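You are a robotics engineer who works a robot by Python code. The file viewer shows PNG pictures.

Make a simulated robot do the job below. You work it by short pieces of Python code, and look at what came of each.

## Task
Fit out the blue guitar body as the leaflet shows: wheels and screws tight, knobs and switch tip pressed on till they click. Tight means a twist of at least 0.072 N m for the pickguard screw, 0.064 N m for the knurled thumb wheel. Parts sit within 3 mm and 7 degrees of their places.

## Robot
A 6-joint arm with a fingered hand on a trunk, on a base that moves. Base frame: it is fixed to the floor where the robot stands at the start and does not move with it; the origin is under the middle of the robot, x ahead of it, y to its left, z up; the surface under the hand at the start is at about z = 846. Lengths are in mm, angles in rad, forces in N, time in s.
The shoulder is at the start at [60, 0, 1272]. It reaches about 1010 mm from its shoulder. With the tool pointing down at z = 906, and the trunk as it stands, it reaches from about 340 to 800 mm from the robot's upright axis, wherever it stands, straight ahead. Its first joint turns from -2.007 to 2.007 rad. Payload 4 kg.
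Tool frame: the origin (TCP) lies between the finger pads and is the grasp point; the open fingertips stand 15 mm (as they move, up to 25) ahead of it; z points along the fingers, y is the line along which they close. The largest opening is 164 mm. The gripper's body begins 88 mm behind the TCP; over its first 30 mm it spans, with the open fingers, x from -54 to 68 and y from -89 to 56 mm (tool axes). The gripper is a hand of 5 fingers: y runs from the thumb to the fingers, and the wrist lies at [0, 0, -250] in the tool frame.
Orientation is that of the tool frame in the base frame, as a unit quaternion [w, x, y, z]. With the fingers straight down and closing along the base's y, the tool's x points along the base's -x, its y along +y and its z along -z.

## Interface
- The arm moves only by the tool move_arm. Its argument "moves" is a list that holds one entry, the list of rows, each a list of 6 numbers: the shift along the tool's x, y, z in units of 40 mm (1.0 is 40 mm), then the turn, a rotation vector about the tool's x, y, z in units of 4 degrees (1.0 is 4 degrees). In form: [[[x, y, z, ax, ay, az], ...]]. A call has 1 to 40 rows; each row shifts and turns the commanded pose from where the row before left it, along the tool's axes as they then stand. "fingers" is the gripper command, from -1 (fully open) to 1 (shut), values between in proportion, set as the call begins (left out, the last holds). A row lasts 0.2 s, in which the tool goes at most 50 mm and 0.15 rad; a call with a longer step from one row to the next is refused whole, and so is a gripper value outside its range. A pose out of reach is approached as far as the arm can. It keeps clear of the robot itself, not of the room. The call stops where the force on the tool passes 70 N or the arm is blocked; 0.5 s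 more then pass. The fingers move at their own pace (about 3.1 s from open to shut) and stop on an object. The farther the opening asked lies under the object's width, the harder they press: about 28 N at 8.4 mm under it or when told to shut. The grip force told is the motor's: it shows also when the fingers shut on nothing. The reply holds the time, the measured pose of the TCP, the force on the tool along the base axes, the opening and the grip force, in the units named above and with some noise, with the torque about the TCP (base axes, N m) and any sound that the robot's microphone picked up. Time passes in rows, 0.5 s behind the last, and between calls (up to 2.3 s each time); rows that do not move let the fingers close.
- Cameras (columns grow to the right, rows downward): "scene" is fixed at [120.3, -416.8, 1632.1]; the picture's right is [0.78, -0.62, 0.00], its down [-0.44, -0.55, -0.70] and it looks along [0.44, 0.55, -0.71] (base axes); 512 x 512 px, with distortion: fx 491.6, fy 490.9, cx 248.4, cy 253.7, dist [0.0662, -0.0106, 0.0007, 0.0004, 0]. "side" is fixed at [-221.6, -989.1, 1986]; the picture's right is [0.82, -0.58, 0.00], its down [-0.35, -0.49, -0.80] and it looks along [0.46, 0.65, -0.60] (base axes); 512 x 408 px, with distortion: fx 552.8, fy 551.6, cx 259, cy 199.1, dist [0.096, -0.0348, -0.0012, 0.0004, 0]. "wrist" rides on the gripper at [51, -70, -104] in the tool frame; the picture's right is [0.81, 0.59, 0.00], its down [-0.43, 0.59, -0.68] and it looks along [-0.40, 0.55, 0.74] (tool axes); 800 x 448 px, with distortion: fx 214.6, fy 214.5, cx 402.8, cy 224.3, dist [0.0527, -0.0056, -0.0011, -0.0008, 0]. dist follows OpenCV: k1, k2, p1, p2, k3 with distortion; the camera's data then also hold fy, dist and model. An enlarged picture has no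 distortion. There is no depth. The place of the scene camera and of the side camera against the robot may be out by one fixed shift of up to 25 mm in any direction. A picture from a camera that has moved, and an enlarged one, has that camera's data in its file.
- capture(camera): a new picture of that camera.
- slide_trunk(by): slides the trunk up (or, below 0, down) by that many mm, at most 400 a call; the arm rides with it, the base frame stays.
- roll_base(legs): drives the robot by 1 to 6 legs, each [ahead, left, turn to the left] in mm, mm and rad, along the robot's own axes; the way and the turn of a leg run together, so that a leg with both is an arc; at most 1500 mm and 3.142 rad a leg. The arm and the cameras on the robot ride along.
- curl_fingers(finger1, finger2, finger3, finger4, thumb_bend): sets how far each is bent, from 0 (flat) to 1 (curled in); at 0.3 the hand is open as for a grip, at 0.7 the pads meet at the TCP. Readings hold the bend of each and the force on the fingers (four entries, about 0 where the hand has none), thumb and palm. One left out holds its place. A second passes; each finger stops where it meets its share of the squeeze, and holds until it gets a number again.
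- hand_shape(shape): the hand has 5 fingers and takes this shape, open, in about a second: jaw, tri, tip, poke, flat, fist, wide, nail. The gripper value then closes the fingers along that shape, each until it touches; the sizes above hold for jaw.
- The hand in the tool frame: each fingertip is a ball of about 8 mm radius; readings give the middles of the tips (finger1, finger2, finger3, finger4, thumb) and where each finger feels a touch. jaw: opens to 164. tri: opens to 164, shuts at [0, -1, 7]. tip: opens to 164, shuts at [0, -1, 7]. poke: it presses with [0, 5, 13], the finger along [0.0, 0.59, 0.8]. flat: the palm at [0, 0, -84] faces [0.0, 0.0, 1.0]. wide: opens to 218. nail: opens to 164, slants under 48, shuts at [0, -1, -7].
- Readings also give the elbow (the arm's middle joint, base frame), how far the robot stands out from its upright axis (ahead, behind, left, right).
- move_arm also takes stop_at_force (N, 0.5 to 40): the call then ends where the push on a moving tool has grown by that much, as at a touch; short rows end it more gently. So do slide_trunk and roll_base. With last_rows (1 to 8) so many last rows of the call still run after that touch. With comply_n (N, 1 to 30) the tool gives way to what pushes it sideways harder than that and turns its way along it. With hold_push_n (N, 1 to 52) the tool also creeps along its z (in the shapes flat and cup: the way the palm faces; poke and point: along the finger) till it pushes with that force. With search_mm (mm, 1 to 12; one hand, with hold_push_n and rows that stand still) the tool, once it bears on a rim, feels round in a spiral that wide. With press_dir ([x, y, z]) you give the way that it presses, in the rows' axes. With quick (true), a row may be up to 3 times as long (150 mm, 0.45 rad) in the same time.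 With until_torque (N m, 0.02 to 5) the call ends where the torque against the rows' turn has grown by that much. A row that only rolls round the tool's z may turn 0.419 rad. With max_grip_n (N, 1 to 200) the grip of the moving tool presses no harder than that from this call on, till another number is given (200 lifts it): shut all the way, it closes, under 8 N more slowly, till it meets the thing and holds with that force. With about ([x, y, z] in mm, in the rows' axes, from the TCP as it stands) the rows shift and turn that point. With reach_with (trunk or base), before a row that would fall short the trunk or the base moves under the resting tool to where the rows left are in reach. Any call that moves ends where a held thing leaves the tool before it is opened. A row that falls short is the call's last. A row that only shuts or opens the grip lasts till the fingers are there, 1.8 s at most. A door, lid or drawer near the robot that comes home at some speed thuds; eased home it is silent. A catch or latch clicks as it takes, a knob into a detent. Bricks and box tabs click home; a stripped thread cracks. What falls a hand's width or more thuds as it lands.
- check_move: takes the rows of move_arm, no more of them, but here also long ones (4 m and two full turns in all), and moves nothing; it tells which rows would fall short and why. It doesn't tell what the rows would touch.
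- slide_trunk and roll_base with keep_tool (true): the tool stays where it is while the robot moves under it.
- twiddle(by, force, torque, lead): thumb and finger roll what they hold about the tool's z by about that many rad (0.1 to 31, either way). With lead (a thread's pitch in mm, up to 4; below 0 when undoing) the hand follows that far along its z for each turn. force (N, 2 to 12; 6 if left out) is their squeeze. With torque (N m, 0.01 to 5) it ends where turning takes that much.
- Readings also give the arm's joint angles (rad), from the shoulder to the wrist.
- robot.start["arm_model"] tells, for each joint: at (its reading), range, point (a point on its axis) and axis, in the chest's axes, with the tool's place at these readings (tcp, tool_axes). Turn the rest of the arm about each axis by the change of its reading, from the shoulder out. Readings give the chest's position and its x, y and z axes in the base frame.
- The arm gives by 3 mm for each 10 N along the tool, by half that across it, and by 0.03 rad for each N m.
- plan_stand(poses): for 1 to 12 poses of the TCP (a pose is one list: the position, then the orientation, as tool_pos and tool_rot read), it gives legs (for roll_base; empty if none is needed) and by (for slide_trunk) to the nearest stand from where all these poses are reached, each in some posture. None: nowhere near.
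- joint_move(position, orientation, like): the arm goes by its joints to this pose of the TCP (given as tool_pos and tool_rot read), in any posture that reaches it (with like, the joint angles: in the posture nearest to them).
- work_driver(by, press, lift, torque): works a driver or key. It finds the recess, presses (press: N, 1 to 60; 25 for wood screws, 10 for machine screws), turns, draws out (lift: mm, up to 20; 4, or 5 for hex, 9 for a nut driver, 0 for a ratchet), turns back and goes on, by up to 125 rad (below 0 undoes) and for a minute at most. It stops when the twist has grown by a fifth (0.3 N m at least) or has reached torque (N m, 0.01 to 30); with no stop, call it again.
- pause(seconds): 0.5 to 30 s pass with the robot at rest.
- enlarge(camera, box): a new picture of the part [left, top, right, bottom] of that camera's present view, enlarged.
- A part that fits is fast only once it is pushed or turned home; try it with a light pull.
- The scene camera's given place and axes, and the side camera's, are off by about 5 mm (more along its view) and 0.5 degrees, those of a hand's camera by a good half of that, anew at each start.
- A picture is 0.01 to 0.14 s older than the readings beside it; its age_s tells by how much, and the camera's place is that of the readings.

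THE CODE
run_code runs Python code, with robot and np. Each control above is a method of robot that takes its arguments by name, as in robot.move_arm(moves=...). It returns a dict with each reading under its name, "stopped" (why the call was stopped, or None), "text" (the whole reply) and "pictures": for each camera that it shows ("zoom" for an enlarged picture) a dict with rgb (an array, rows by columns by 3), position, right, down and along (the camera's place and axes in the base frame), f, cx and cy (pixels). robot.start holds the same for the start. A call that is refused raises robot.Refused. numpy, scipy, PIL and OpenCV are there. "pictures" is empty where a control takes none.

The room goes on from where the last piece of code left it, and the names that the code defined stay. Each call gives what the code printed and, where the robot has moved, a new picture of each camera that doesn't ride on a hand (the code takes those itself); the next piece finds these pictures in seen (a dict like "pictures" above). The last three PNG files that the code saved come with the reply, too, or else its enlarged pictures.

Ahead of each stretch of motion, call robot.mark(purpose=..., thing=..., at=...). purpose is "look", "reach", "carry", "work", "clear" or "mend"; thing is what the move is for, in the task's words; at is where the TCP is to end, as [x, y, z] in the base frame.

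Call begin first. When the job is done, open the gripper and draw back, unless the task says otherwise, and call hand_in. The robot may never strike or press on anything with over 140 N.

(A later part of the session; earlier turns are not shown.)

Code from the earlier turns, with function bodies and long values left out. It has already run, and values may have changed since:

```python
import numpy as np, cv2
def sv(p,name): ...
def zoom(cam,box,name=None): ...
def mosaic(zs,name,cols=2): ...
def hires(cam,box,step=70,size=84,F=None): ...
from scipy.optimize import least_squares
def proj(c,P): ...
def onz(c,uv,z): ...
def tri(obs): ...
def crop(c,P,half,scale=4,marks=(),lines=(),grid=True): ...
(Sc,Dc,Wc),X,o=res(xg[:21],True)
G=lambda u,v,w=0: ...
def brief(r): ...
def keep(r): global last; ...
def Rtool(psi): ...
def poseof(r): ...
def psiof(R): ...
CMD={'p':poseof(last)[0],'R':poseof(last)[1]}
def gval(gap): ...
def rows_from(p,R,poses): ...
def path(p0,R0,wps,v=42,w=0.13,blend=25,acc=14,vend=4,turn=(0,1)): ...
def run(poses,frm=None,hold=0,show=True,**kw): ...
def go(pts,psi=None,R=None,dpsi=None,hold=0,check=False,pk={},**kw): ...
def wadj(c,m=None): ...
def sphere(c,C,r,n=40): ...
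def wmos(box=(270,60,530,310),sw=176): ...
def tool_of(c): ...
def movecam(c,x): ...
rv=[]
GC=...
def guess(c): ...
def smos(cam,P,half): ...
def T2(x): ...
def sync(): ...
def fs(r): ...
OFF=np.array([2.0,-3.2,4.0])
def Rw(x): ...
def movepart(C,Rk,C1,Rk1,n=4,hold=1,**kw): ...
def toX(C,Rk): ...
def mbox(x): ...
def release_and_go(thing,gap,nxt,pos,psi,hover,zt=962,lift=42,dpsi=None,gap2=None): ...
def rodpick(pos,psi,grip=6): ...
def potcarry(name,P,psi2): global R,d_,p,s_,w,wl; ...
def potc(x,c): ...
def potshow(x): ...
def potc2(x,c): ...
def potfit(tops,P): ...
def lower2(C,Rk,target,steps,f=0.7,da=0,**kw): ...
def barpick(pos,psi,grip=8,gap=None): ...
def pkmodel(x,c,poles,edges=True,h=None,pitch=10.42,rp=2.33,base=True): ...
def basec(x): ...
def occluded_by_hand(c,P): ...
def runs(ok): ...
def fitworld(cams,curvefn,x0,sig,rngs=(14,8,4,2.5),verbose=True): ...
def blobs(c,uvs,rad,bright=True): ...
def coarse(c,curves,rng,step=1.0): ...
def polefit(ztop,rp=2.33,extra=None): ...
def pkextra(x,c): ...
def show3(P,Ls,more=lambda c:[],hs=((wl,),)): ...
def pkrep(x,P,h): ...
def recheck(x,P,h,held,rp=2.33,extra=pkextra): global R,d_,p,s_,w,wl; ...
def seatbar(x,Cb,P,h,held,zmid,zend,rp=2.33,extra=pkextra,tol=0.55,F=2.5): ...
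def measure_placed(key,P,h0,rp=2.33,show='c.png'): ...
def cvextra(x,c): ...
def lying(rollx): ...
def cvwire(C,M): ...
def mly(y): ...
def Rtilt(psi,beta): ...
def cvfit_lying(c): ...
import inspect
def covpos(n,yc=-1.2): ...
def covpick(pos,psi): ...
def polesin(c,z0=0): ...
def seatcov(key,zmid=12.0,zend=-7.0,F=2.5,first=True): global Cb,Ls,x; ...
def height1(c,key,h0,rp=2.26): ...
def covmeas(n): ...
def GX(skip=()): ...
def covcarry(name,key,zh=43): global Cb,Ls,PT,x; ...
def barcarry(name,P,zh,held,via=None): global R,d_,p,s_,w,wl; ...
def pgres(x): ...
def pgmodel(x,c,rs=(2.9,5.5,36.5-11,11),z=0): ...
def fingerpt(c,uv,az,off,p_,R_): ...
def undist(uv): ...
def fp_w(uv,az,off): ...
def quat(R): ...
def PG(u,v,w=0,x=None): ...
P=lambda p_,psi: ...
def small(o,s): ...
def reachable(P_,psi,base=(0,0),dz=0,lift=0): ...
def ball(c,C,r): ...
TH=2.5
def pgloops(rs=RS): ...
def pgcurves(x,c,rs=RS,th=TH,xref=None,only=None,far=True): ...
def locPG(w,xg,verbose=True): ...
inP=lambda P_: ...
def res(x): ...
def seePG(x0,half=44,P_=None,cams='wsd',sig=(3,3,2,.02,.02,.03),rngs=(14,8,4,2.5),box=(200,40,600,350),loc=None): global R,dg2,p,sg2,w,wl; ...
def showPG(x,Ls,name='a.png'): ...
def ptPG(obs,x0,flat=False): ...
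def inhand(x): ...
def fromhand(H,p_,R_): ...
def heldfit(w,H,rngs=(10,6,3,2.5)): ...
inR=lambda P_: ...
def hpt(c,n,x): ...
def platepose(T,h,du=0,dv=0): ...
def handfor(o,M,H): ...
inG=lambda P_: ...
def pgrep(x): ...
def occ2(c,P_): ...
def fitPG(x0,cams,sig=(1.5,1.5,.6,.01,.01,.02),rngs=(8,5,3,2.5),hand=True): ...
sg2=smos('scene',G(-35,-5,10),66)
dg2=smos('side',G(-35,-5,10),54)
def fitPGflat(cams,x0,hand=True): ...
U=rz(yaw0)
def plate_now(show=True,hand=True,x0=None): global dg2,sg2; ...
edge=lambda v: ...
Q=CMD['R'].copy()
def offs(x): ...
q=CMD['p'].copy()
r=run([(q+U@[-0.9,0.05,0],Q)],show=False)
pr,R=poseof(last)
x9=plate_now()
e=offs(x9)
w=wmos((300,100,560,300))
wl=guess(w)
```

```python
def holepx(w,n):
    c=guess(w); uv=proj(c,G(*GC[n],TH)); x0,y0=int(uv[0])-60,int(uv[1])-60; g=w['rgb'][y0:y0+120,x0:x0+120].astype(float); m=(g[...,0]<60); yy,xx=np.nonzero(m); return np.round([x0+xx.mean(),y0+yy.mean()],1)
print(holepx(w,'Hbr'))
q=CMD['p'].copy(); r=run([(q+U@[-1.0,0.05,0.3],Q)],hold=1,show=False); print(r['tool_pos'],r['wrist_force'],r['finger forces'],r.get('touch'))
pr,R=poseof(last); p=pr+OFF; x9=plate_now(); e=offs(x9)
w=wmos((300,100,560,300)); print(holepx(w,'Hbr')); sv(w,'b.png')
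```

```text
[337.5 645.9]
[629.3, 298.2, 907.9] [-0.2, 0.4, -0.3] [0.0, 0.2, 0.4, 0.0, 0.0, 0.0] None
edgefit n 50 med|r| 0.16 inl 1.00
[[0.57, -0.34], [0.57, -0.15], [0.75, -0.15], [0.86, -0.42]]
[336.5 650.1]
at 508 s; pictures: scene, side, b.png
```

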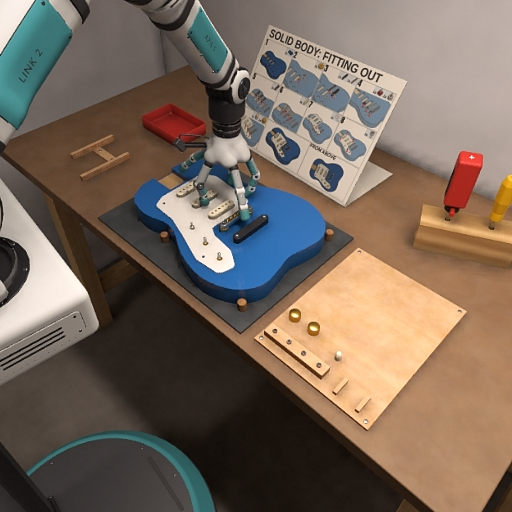

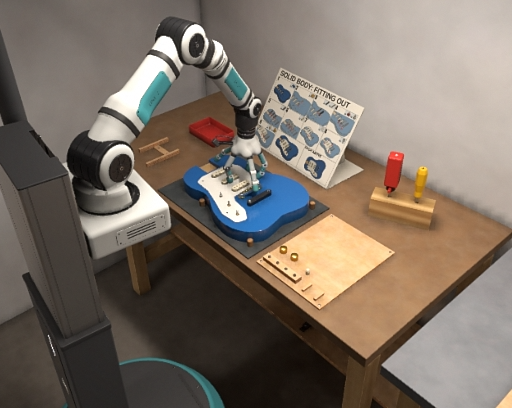

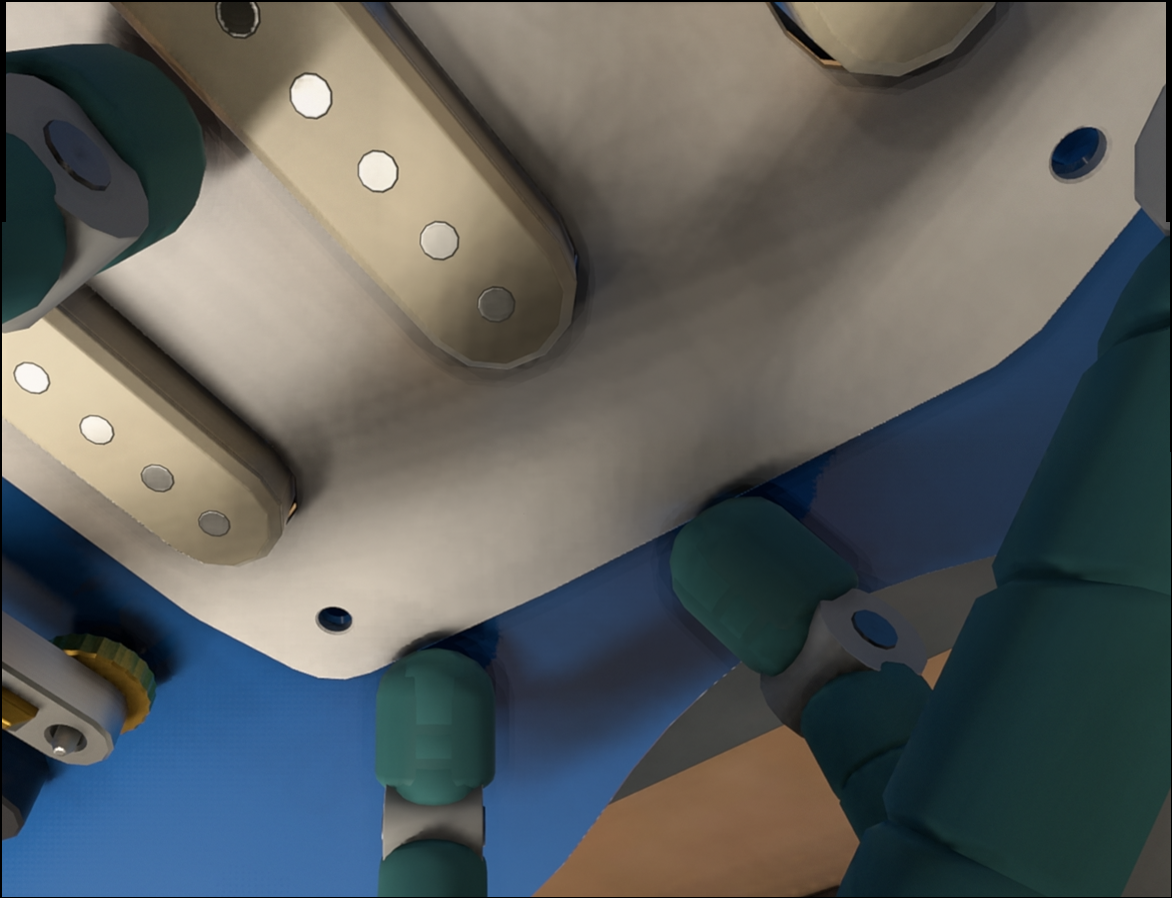

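```python
q=CMD['p'].copy(); r=run([(q+U@[-0.9,0.1,0],Q)],hold=1,show=False); print(r['tool_pos'],r['wrist_force'],r['finger forces'],r.get('touch'))
pr,R=poseof(last); p=pr+OFF; x9=plate_now(); e=offs(x9)
DR=np.array([935,-79,1000.])
sD=smos('scene',DR-[0,0,20],55); dD=smos('side',DR-[0,0,20],42); mosaic([cv2.resize(sD['rgb'],None,fx=1.5,fy=1.5,interpolation=cv2.INTER_CUBIC),cv2.resize(dD['rgb'],None,fx=1.8,fy=1.8,interpolation=cv2.INTER_CUBIC)],'b.png')
```

```text
[627.4, 298.2, 908.3] [0.2, -0.3, 0.4] [0.0, 0.2, 0.2, 0.1, 0.1, 0.1] None
edgefit n 54 med|r| 0.09 inl 1.00
[[-0.6, -0.39], [-0.62, 0.17], [-0.09, 0.16], [0.2, -0.6]]
at 509 s; pictures: scene, side, b.png
```

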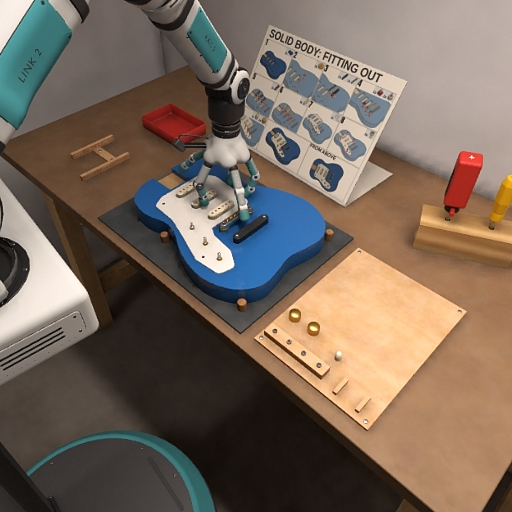

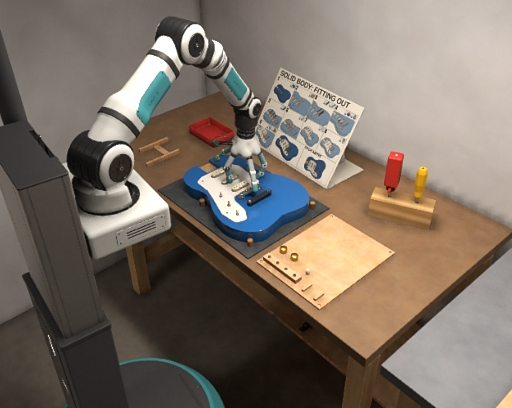

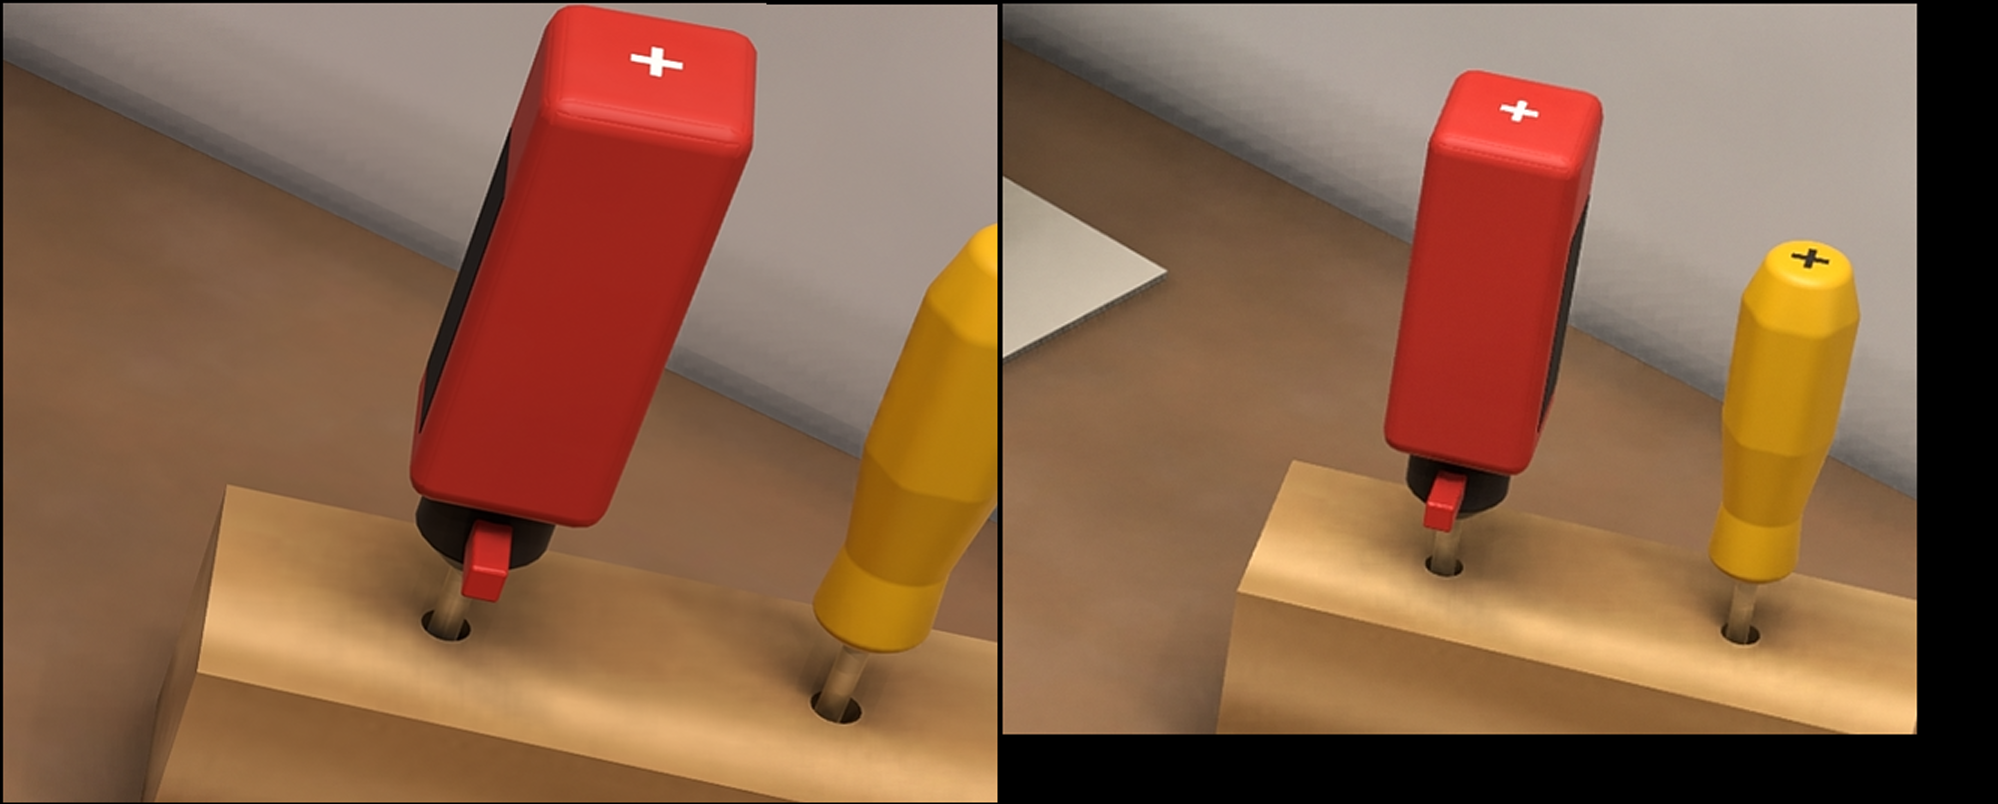

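```python
XPG=x9.copy()
h=hires('side',[245,62,370,192]); sv(cv2.resize(h['rgb'],None,fx=1.8,fy=1.8,interpolation=cv2.INTER_CUBIC),'a.png')
h=hires('scene',[300,60,410,205]); sv(cv2.resize(h['rgb'],None,fx=1.6,fy=1.6,interpolation=cv2.INTER_CUBIC),'b.png')
for c,n in((Wc,'c.png'),):
    uv=proj(c,DR); print(uv,c['rgb'].shape); sv(crop(c,DR,(260,200),2.5),n)
```

```text
[-971.95 1090.91] (1597, 1753, 3)
at 509 s; pictures: a.png, b.png, c.png
```

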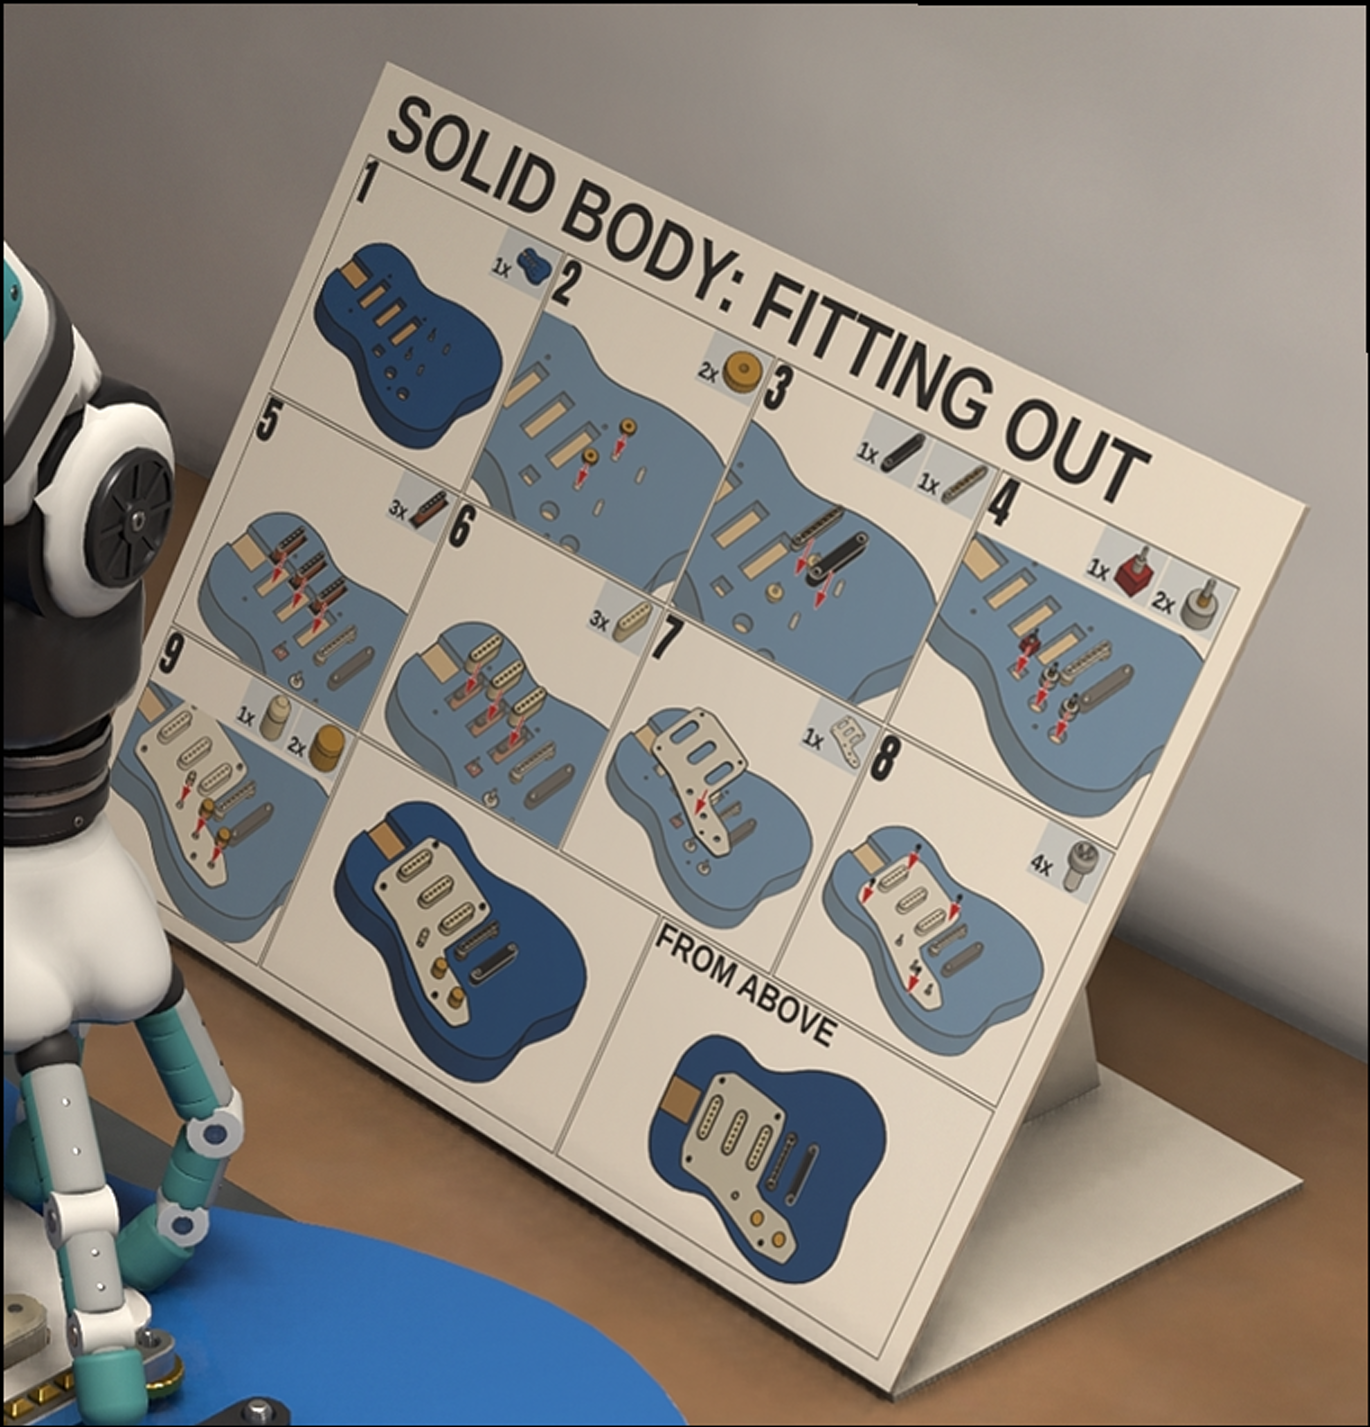

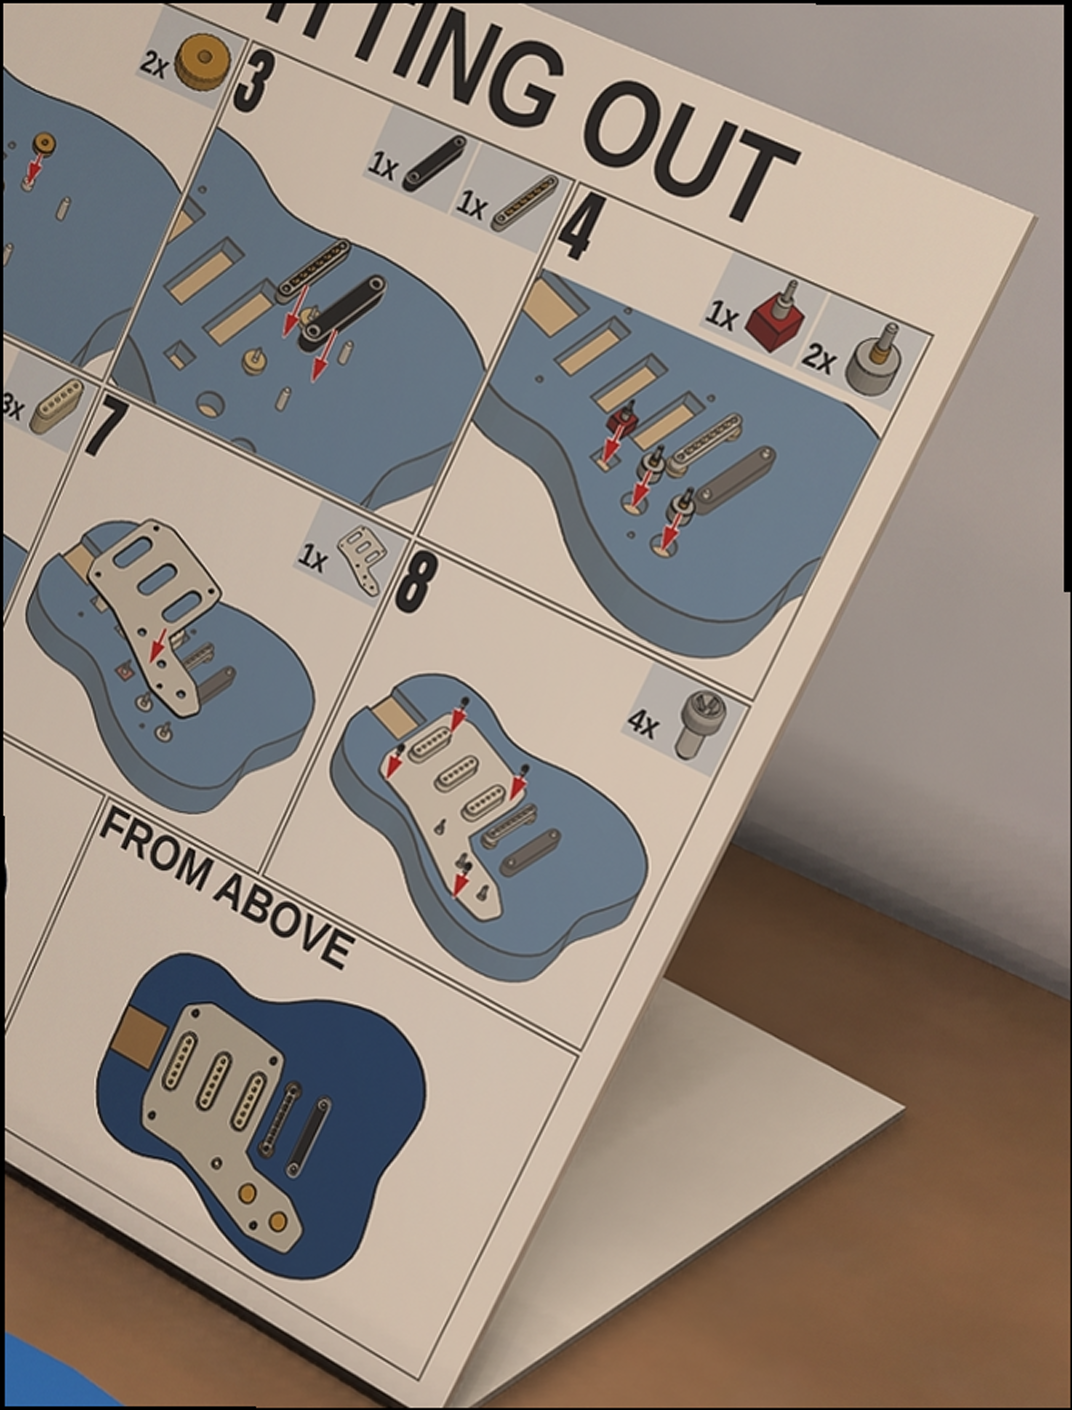

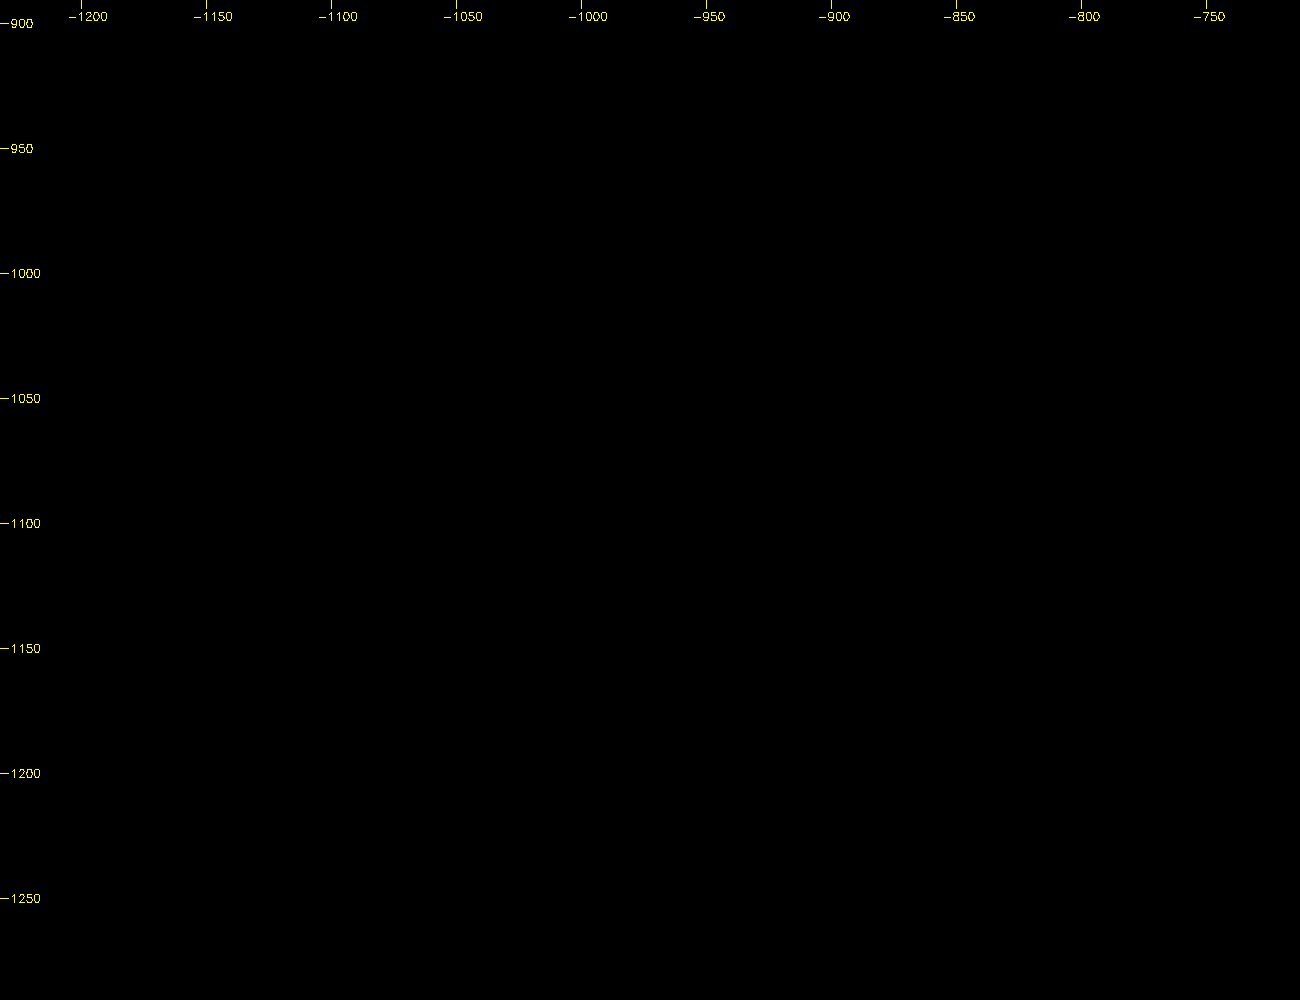

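```python
wf=robot.capture(camera='wrist')['pictures']['wrist']; c=wadj(wf); print(proj(c,[935,-79,935.]),proj(c,[935,-79,1069.])); sv(cv2.resize(wf['rgb'],None,fx=2,fy=2,interpolation=cv2.INTER_CUBIC),'a.png')
z1=zoom('scene',[438,196,470,228]); z2=zoom('side',[378,175,403,195]); mosaic([z1,z2],'b.png')
```

```text
[331.07 414.29] [302.51 535.41]
at 509 s; pictures: a.png, b.png
```

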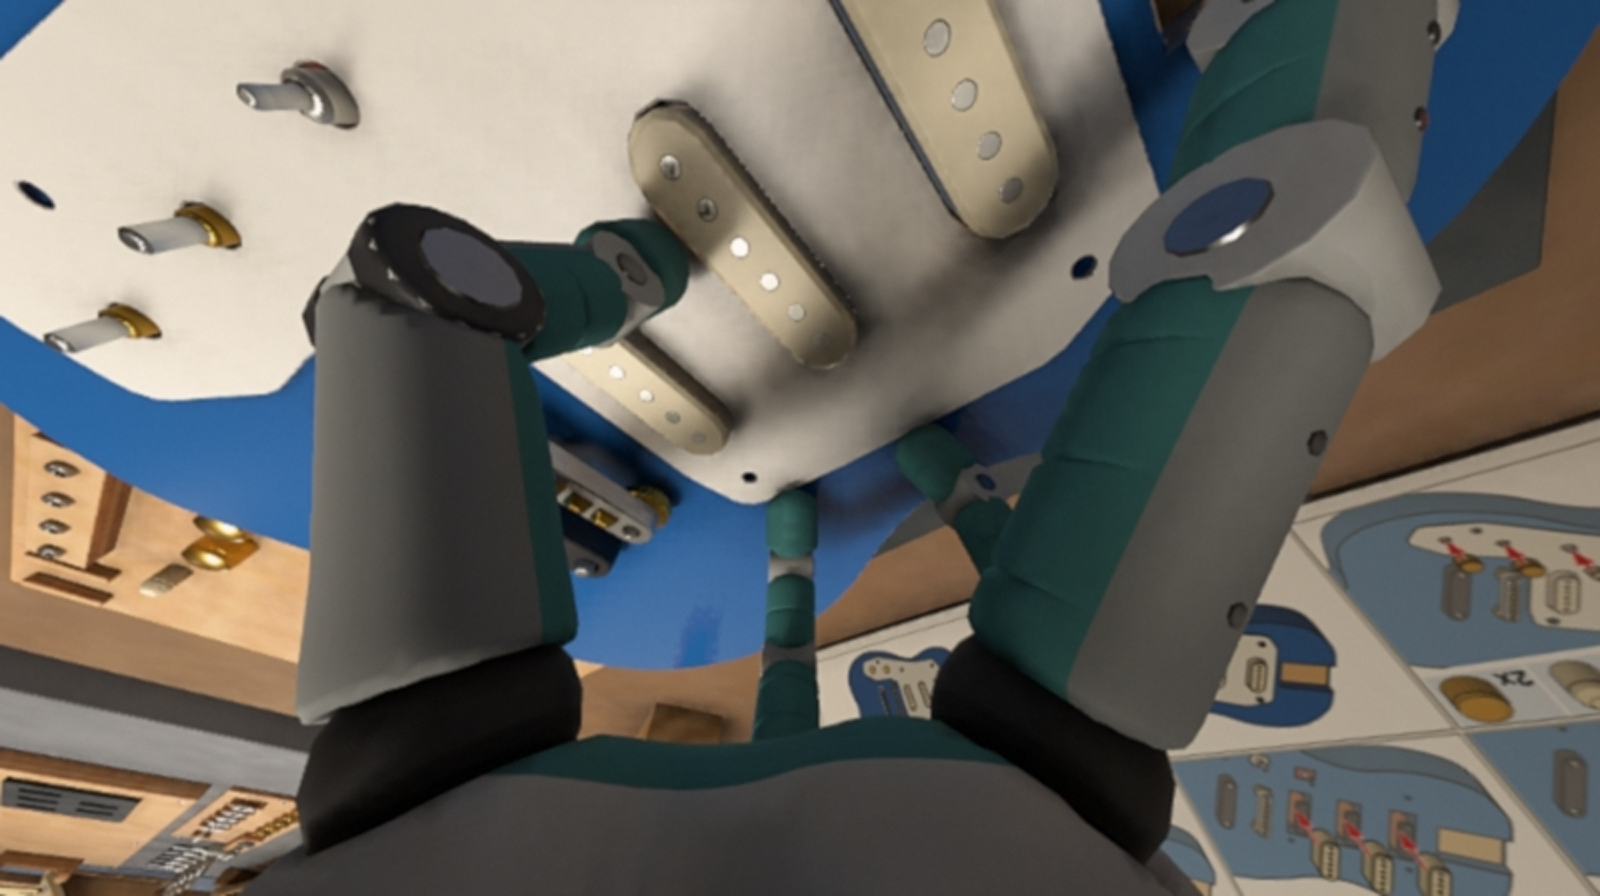

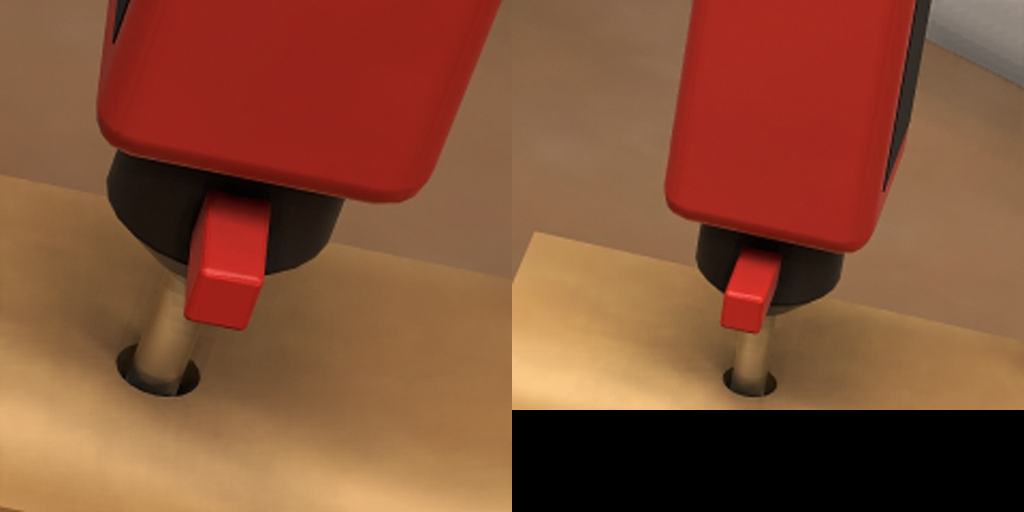

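```python
S_=lambda x,y:np.array([x,y])/1.5; D_=lambda x,y:np.array([x-1002,y])/1.8
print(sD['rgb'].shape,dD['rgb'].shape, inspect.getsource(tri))
def tri2(a,b):
    s=least_squares(lambda X:np.r_[proj(sD,X)-a,proj(dD,X)-b],DR); return s.x,np.abs(s.fun).max()
off=sD['rgb'].shape[1]*1.5; D_=lambda x,y:np.array([x-round(off),y])/1.8
for n,a,b in(('cross',(657,62),(1519,111)),('hole',(446,626),(1444,567)),('hole2',(836,709),(1741,635)),('barend',(482,584),(1438,517)),('rackA',(227,485),(1293,461)),('rackB',(198,672),(1238,591))):
    print(n,*tri2(S_(*a),D_(*b)))
A=onz(sD,S_(227,485),912.7); B=onz(sD,S_(198,672),912.7); C=onz(sD,S_(800,800),912.7); print(A,B,C,np.degrees(np.arctan2(*(C-B)[1::-1])))
Y=onz(sD,S_(836,709),912.7); print('yellow hole',Y)
for z in(1020,1030,1040): print(z,onz(dD,D_(1810,258),z))
print('cross arms',onz(sD,S_(632,58),1069),onz(sD,S_(683,66),1069))
```

```text
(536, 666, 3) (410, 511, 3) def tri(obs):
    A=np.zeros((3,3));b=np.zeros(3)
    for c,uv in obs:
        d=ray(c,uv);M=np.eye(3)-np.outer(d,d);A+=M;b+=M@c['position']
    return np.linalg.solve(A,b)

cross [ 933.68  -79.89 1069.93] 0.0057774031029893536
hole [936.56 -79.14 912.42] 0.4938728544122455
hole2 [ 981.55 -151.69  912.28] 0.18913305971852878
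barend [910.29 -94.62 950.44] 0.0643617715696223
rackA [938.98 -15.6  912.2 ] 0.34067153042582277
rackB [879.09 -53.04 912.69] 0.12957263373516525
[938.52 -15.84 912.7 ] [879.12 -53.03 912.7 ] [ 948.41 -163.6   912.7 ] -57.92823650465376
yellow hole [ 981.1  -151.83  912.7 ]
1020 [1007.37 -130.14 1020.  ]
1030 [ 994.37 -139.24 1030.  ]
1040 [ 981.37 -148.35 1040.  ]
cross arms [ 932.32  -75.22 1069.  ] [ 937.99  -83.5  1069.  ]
at 509 s; pictures: none, as the robot has not moved
```

```python
sync(); q=CMD['p'].copy(); robot.mark(purpose='clear',thing='pickguard',at=list(q+[3,0,50]))
DT=np.array([934.0,-79.6,1069.5]); psd=-147.5
pre=np.array([780,-58,1125.])
ps=path(q,CMD['R'],{'p':[q+U@[4,0,45],[700,130,1085],pre],'R':Rtool(psd)},v=45,blend=60,turn=(0.12,0.95))
print(len(ps),robot.check_move(moves=[rows_from(q,CMD['R'],ps)])['text'][:60])
robot.mark(purpose='reach',thing='electric driver',at=list(DT-[0,0,82]))
r=run(ps)
r=keep(robot.hand_shape(shape='jaw')); pb=poseof(r)[0]
r=keep(robot.roll_base(legs=[[140,-20,0]])); brief(r); print(r['robot x, y, heading'],poseof(r)[0]-pb); sync(); fs(r)
w=wmos((250,30,550,330)); sv(w,'a.png')
```

```text
15 every row is in reach
fingertips at the last pose, as now be
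t 512.1 pos [ 778.6  -55.4 1121.1] psi -147.7 z-axis [-0.006, -0.002, -1.0] F [-1.0, 0.4, -0.4] T [0.0, 0.0, -0.03] gap 99.0 grip 0.0 stopped: None
t 514.9 pos [ 916.6  -76.  1120.8] psi -147.6 z-axis [-0.006, -0.002, -1.0] F [0.8, 1.1, 0.8] T [0.01, 0.0, -0.02] gap 163.3 grip 0.0 stopped: None
[178.7, 71.8, 0.001] [136.7 -19.   -2.1]
   bend [0.3, 0.3, 0.3, 0.3, 0.3] forces [0.0, 0.0, 0.1, 0.0, 0.0, 0.0] tips [[86.0, -28.3, 7.1], [52.6, 72.7, 6.7], [-51.7, 72.1, 6.9], [-85.7, -27.2, 6.3], [-0.3, -89.7, 7.1]] touch None
at 515 s; pictures: scene, side, a.png
```

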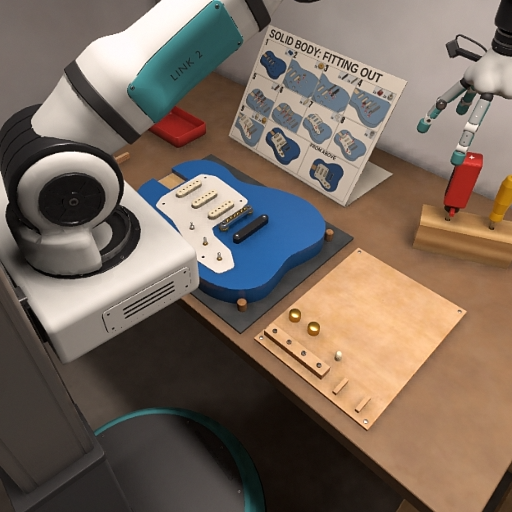

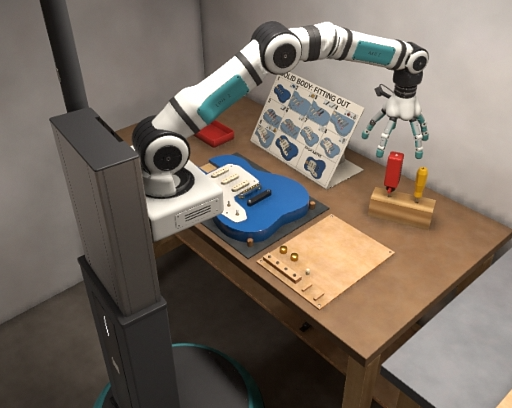

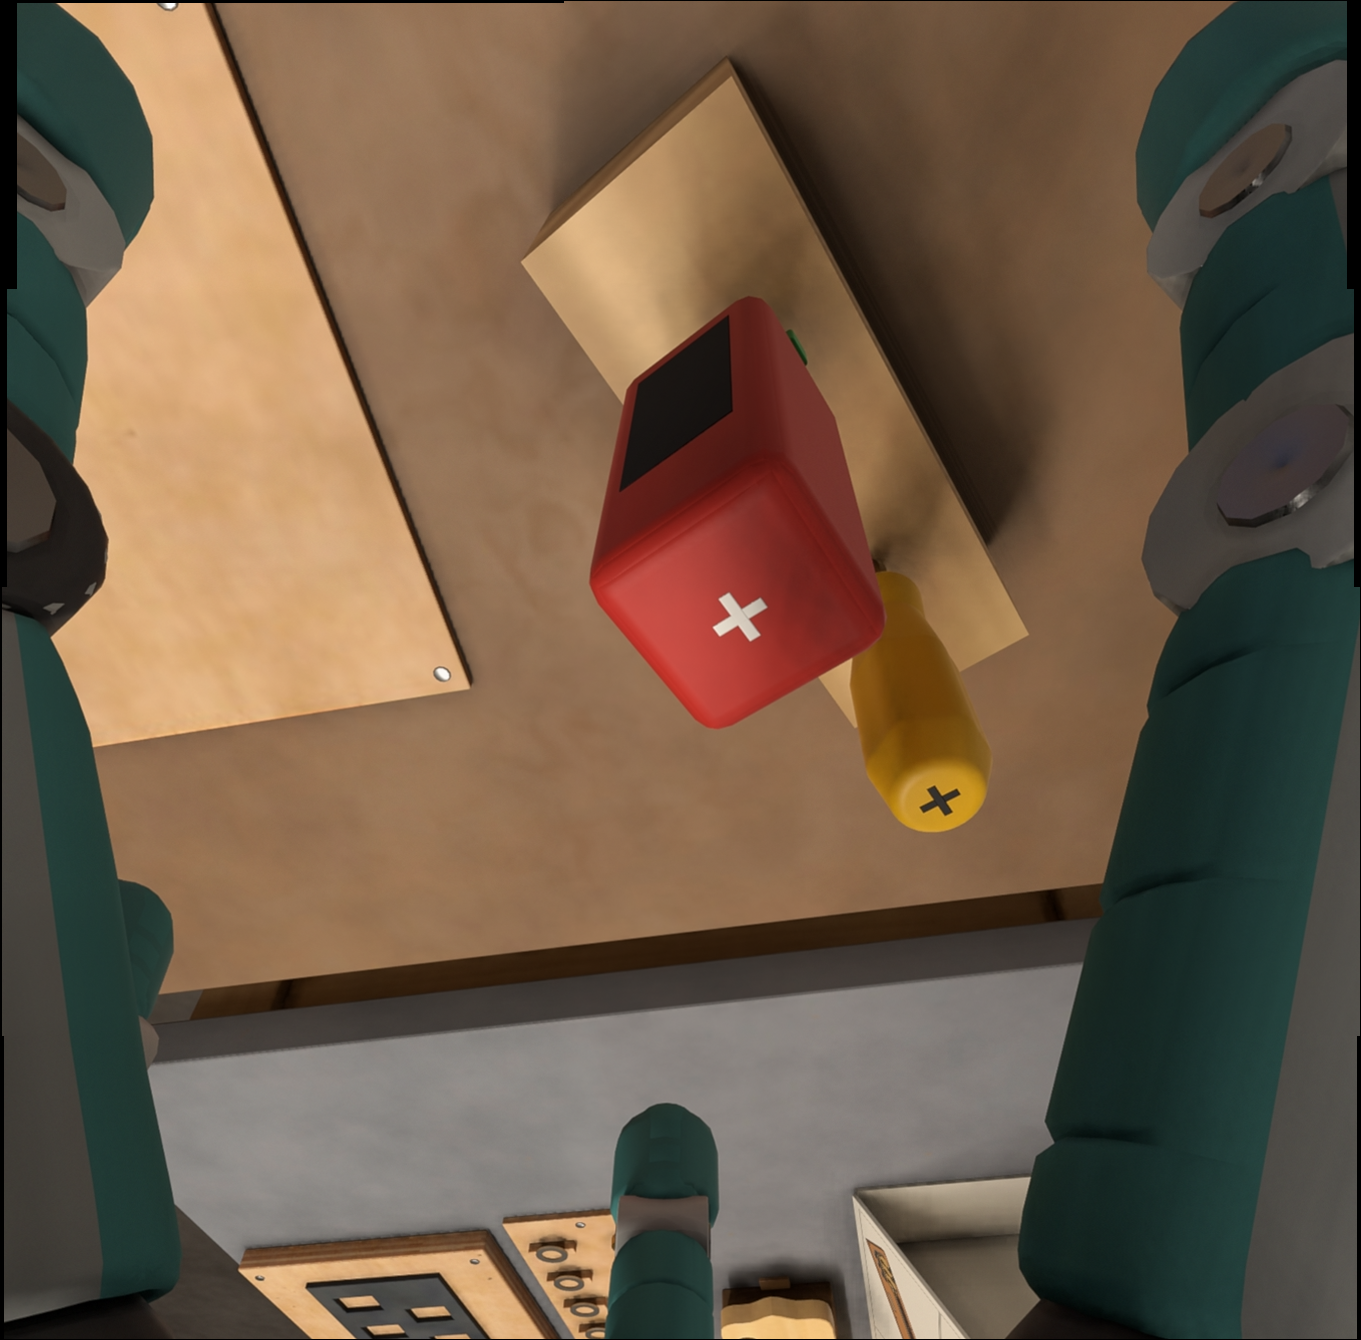

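```python
wl=guess(w); p,R=tool_of(wl)
for n,u,z in(('cross',(740,617),1069.5),('rackA',(731,74),912.6),('rackB',(521,262),912.6),('yellow',(940,801),1040)): print(n,onz(wl,np.array(u,float),z))
# locate the camera on the rack's corners and the tray's rivet
Ptray=T2(rv[0])[:2] if False else None
pts=[(np.array([938.7,-15.8,912.6]),(731,74)),(np.array([879.1,-53.0,912.6]),(521,262)),(DT,(740,617))]
def res(y): cc=movecam(wl,y); return np.r_[np.concatenate([proj(cc,P_)-u for P_,u in pts])/1.5,y[:2]/1.5,y[2]/0.7,y[3:5]/0.0015,y[5]/0.004]
s=least_squares(res,np.zeros(6),x_scale=[1,1,1,.005,.005,.005]); print(s.x,np.round(s.fun,1)); wl=movecam(wl,s.x); p,R=tool_of(wl); print(p,psiof(R),'minus reading',p-poseof(last)[0])
def rbox_sil(c,x,a,b,H,rc):
    """outline of a rounded box (top middle x[:3], half sizes a,b, height H, edge radius rc) as a convex hull"""
    S=np.array([[sx*(a-rc),sy*(b-rc),z] for sx in(-1,1) for sy in(-1,1) for z in(-rc,-H+rc)])@Rw(x).T+x[:3]
    return np.concatenate([sphere(c,C,rc,48) for C in S])
def hullcurve(c,P_,n=160):
    uv=proj(c,P_).astype(np.float32); idx=cv2.convexHull(uv,returnPoints=False)[:,0]; Q=P_[np.r_[idx,idx[0]]]; s_=np.r_[0,np.cumsum(np.linalg.norm(np.diff(proj(c,Q),axis=0),axis=1))]
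    t=np.linspace(0,s_[-1],n); return np.stack([np.interp(t,s_,Q[:,j]) for j in range(3)],1)
def redmask(c):
    im=c['rgb'].astype(float); return ((im[...,0]>im[...,1]*2.1)&(im[...,0]>im[...,2]*2.1)&(im[...,0]>45)).astype(np.uint8)
def redhull(c,P_):
    m=cv2.morphologyEx(redmask(c),cv2.MORPH_OPEN,np.ones((3,3))); n,lab,st,_=cv2.connectedComponentsWithStats(m); k=1+np.argmax(st[1:,4]); yy,xx=np.nonzero(lab==k); return np.c_[xx,yy].astype(float)
angs=np.linspace(0,2*np.pi,48,endpoint=False); Dn=np.c_[np.cos(angs),np.sin(angs)]
sup={id(c):(redhull(c,DT)@Dn.T).max(0)+0.5 for c in(wl,sD,dD)}
def res(y):
    x=np.r_[y[:6]]; return np.r_[np.concatenate([((proj(c,rbox_sil(c,x,*y[6:10]))@Dn.T).max(0)-sup[id(c)]) for c in(wl,sD,dD)]),(proj(wl,x[:3])-[740,617])*2]
s=least_squares(res,np.r_[DT,0,0,np.radians(-57),22,22,114,6],x_scale=[1,1,1,.01,.01,.01,1,1,1,1],loss='soft_l1'); yd=s.x; print(yd[:3],np.degrees(yd[3:6]),yd[6:],np.percentile(abs(s.fun),[50,90]))
mosaic([crop(c,DT-[0,0,60],h_,sc_,lines=[hullcurve(c,rbox_sil(c,yd[:6],*yd[6:]))]) for c,h_,sc_ in((wl,(230,280),1.5),(sD,(180,240),1.7),(dD,(130,170),2.4))],'a.png',3)
```

```text
cross [ 931.98  -80.59 1069.5 ]
rackA [935.74 -15.75 912.6 ]
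rackB [875.96 -53.32 912.6 ]
yellow [ 979.59 -148.79 1040.  ]
[ 2.18  0.34 -0.87 -0.   -0.   -0.  ] [ 0.8  0.6  1.   0.2 -0.9 -0.9  1.5  0.2 -1.2 -0.7 -1.1 -0.6]
[ 921.59  -78.98 1124.43] -147.7099161934185 minus reading [ 4.99 -2.98  3.63]
[ 934.11  -79.6  1069.75] [  0.14  -0.5  -58.23] [ 20.8   20.83 108.4    5.95] [0.27 0.79]
at 515 s; pictures: none, as the robot has not moved
```

```python
DT=yd[:3].copy(); psd=np.degrees(yd[5])-90; OFF0=OFF.copy(); OFF=np.array([4.2,-3.0,3.8])
CMD['p']=p.copy(); axd=lambda h:DT+Rw(yd)@[0,0,h]
robot.mark(purpose='reach',thing='electric driver',at=list(axd(-84)))
r=go([axd(30),axd(-70)],psd,pk=dict(v=26,blend=18,turn=(0,0.3),vend=6),fingers=gval(78),max_grip_n=200); fs(r)
w=wmos((250,30,550,330)); wl=guess(w); p,R=tool_of(wl)
sv(crop(wl,p+R@[0,0,30],(520,560),0.9,lines=[hullcurve(wl,rbox_sil(wl,yd[:6],*yd[6:]))]),'a.png')
```

```text
t 516.8 pos [931.9 -75.7 997.9] psi -148.0 z-axis [0.002, -0.001, -1.0] F [-0.5, 0.5, -0.9] T [-0.01, -0.03, -0.01] gap 84.0 grip 0.1 stopped: None
   bend [0.51, 0.5, 0.51, 0.5, 0.48] forces [0.0, 0.0, 0.0, 0.0, 0.1, 0.1] tips [[44.9, -15.0, 6.5], [27.7, 38.2, 6.7], [-28.0, 38.5, 7.0], [-46.1, -15.3, 7.2], [-0.3, -53.7, 7.7]] touch None
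at 517 s; pictures: scene, side, a.png
```

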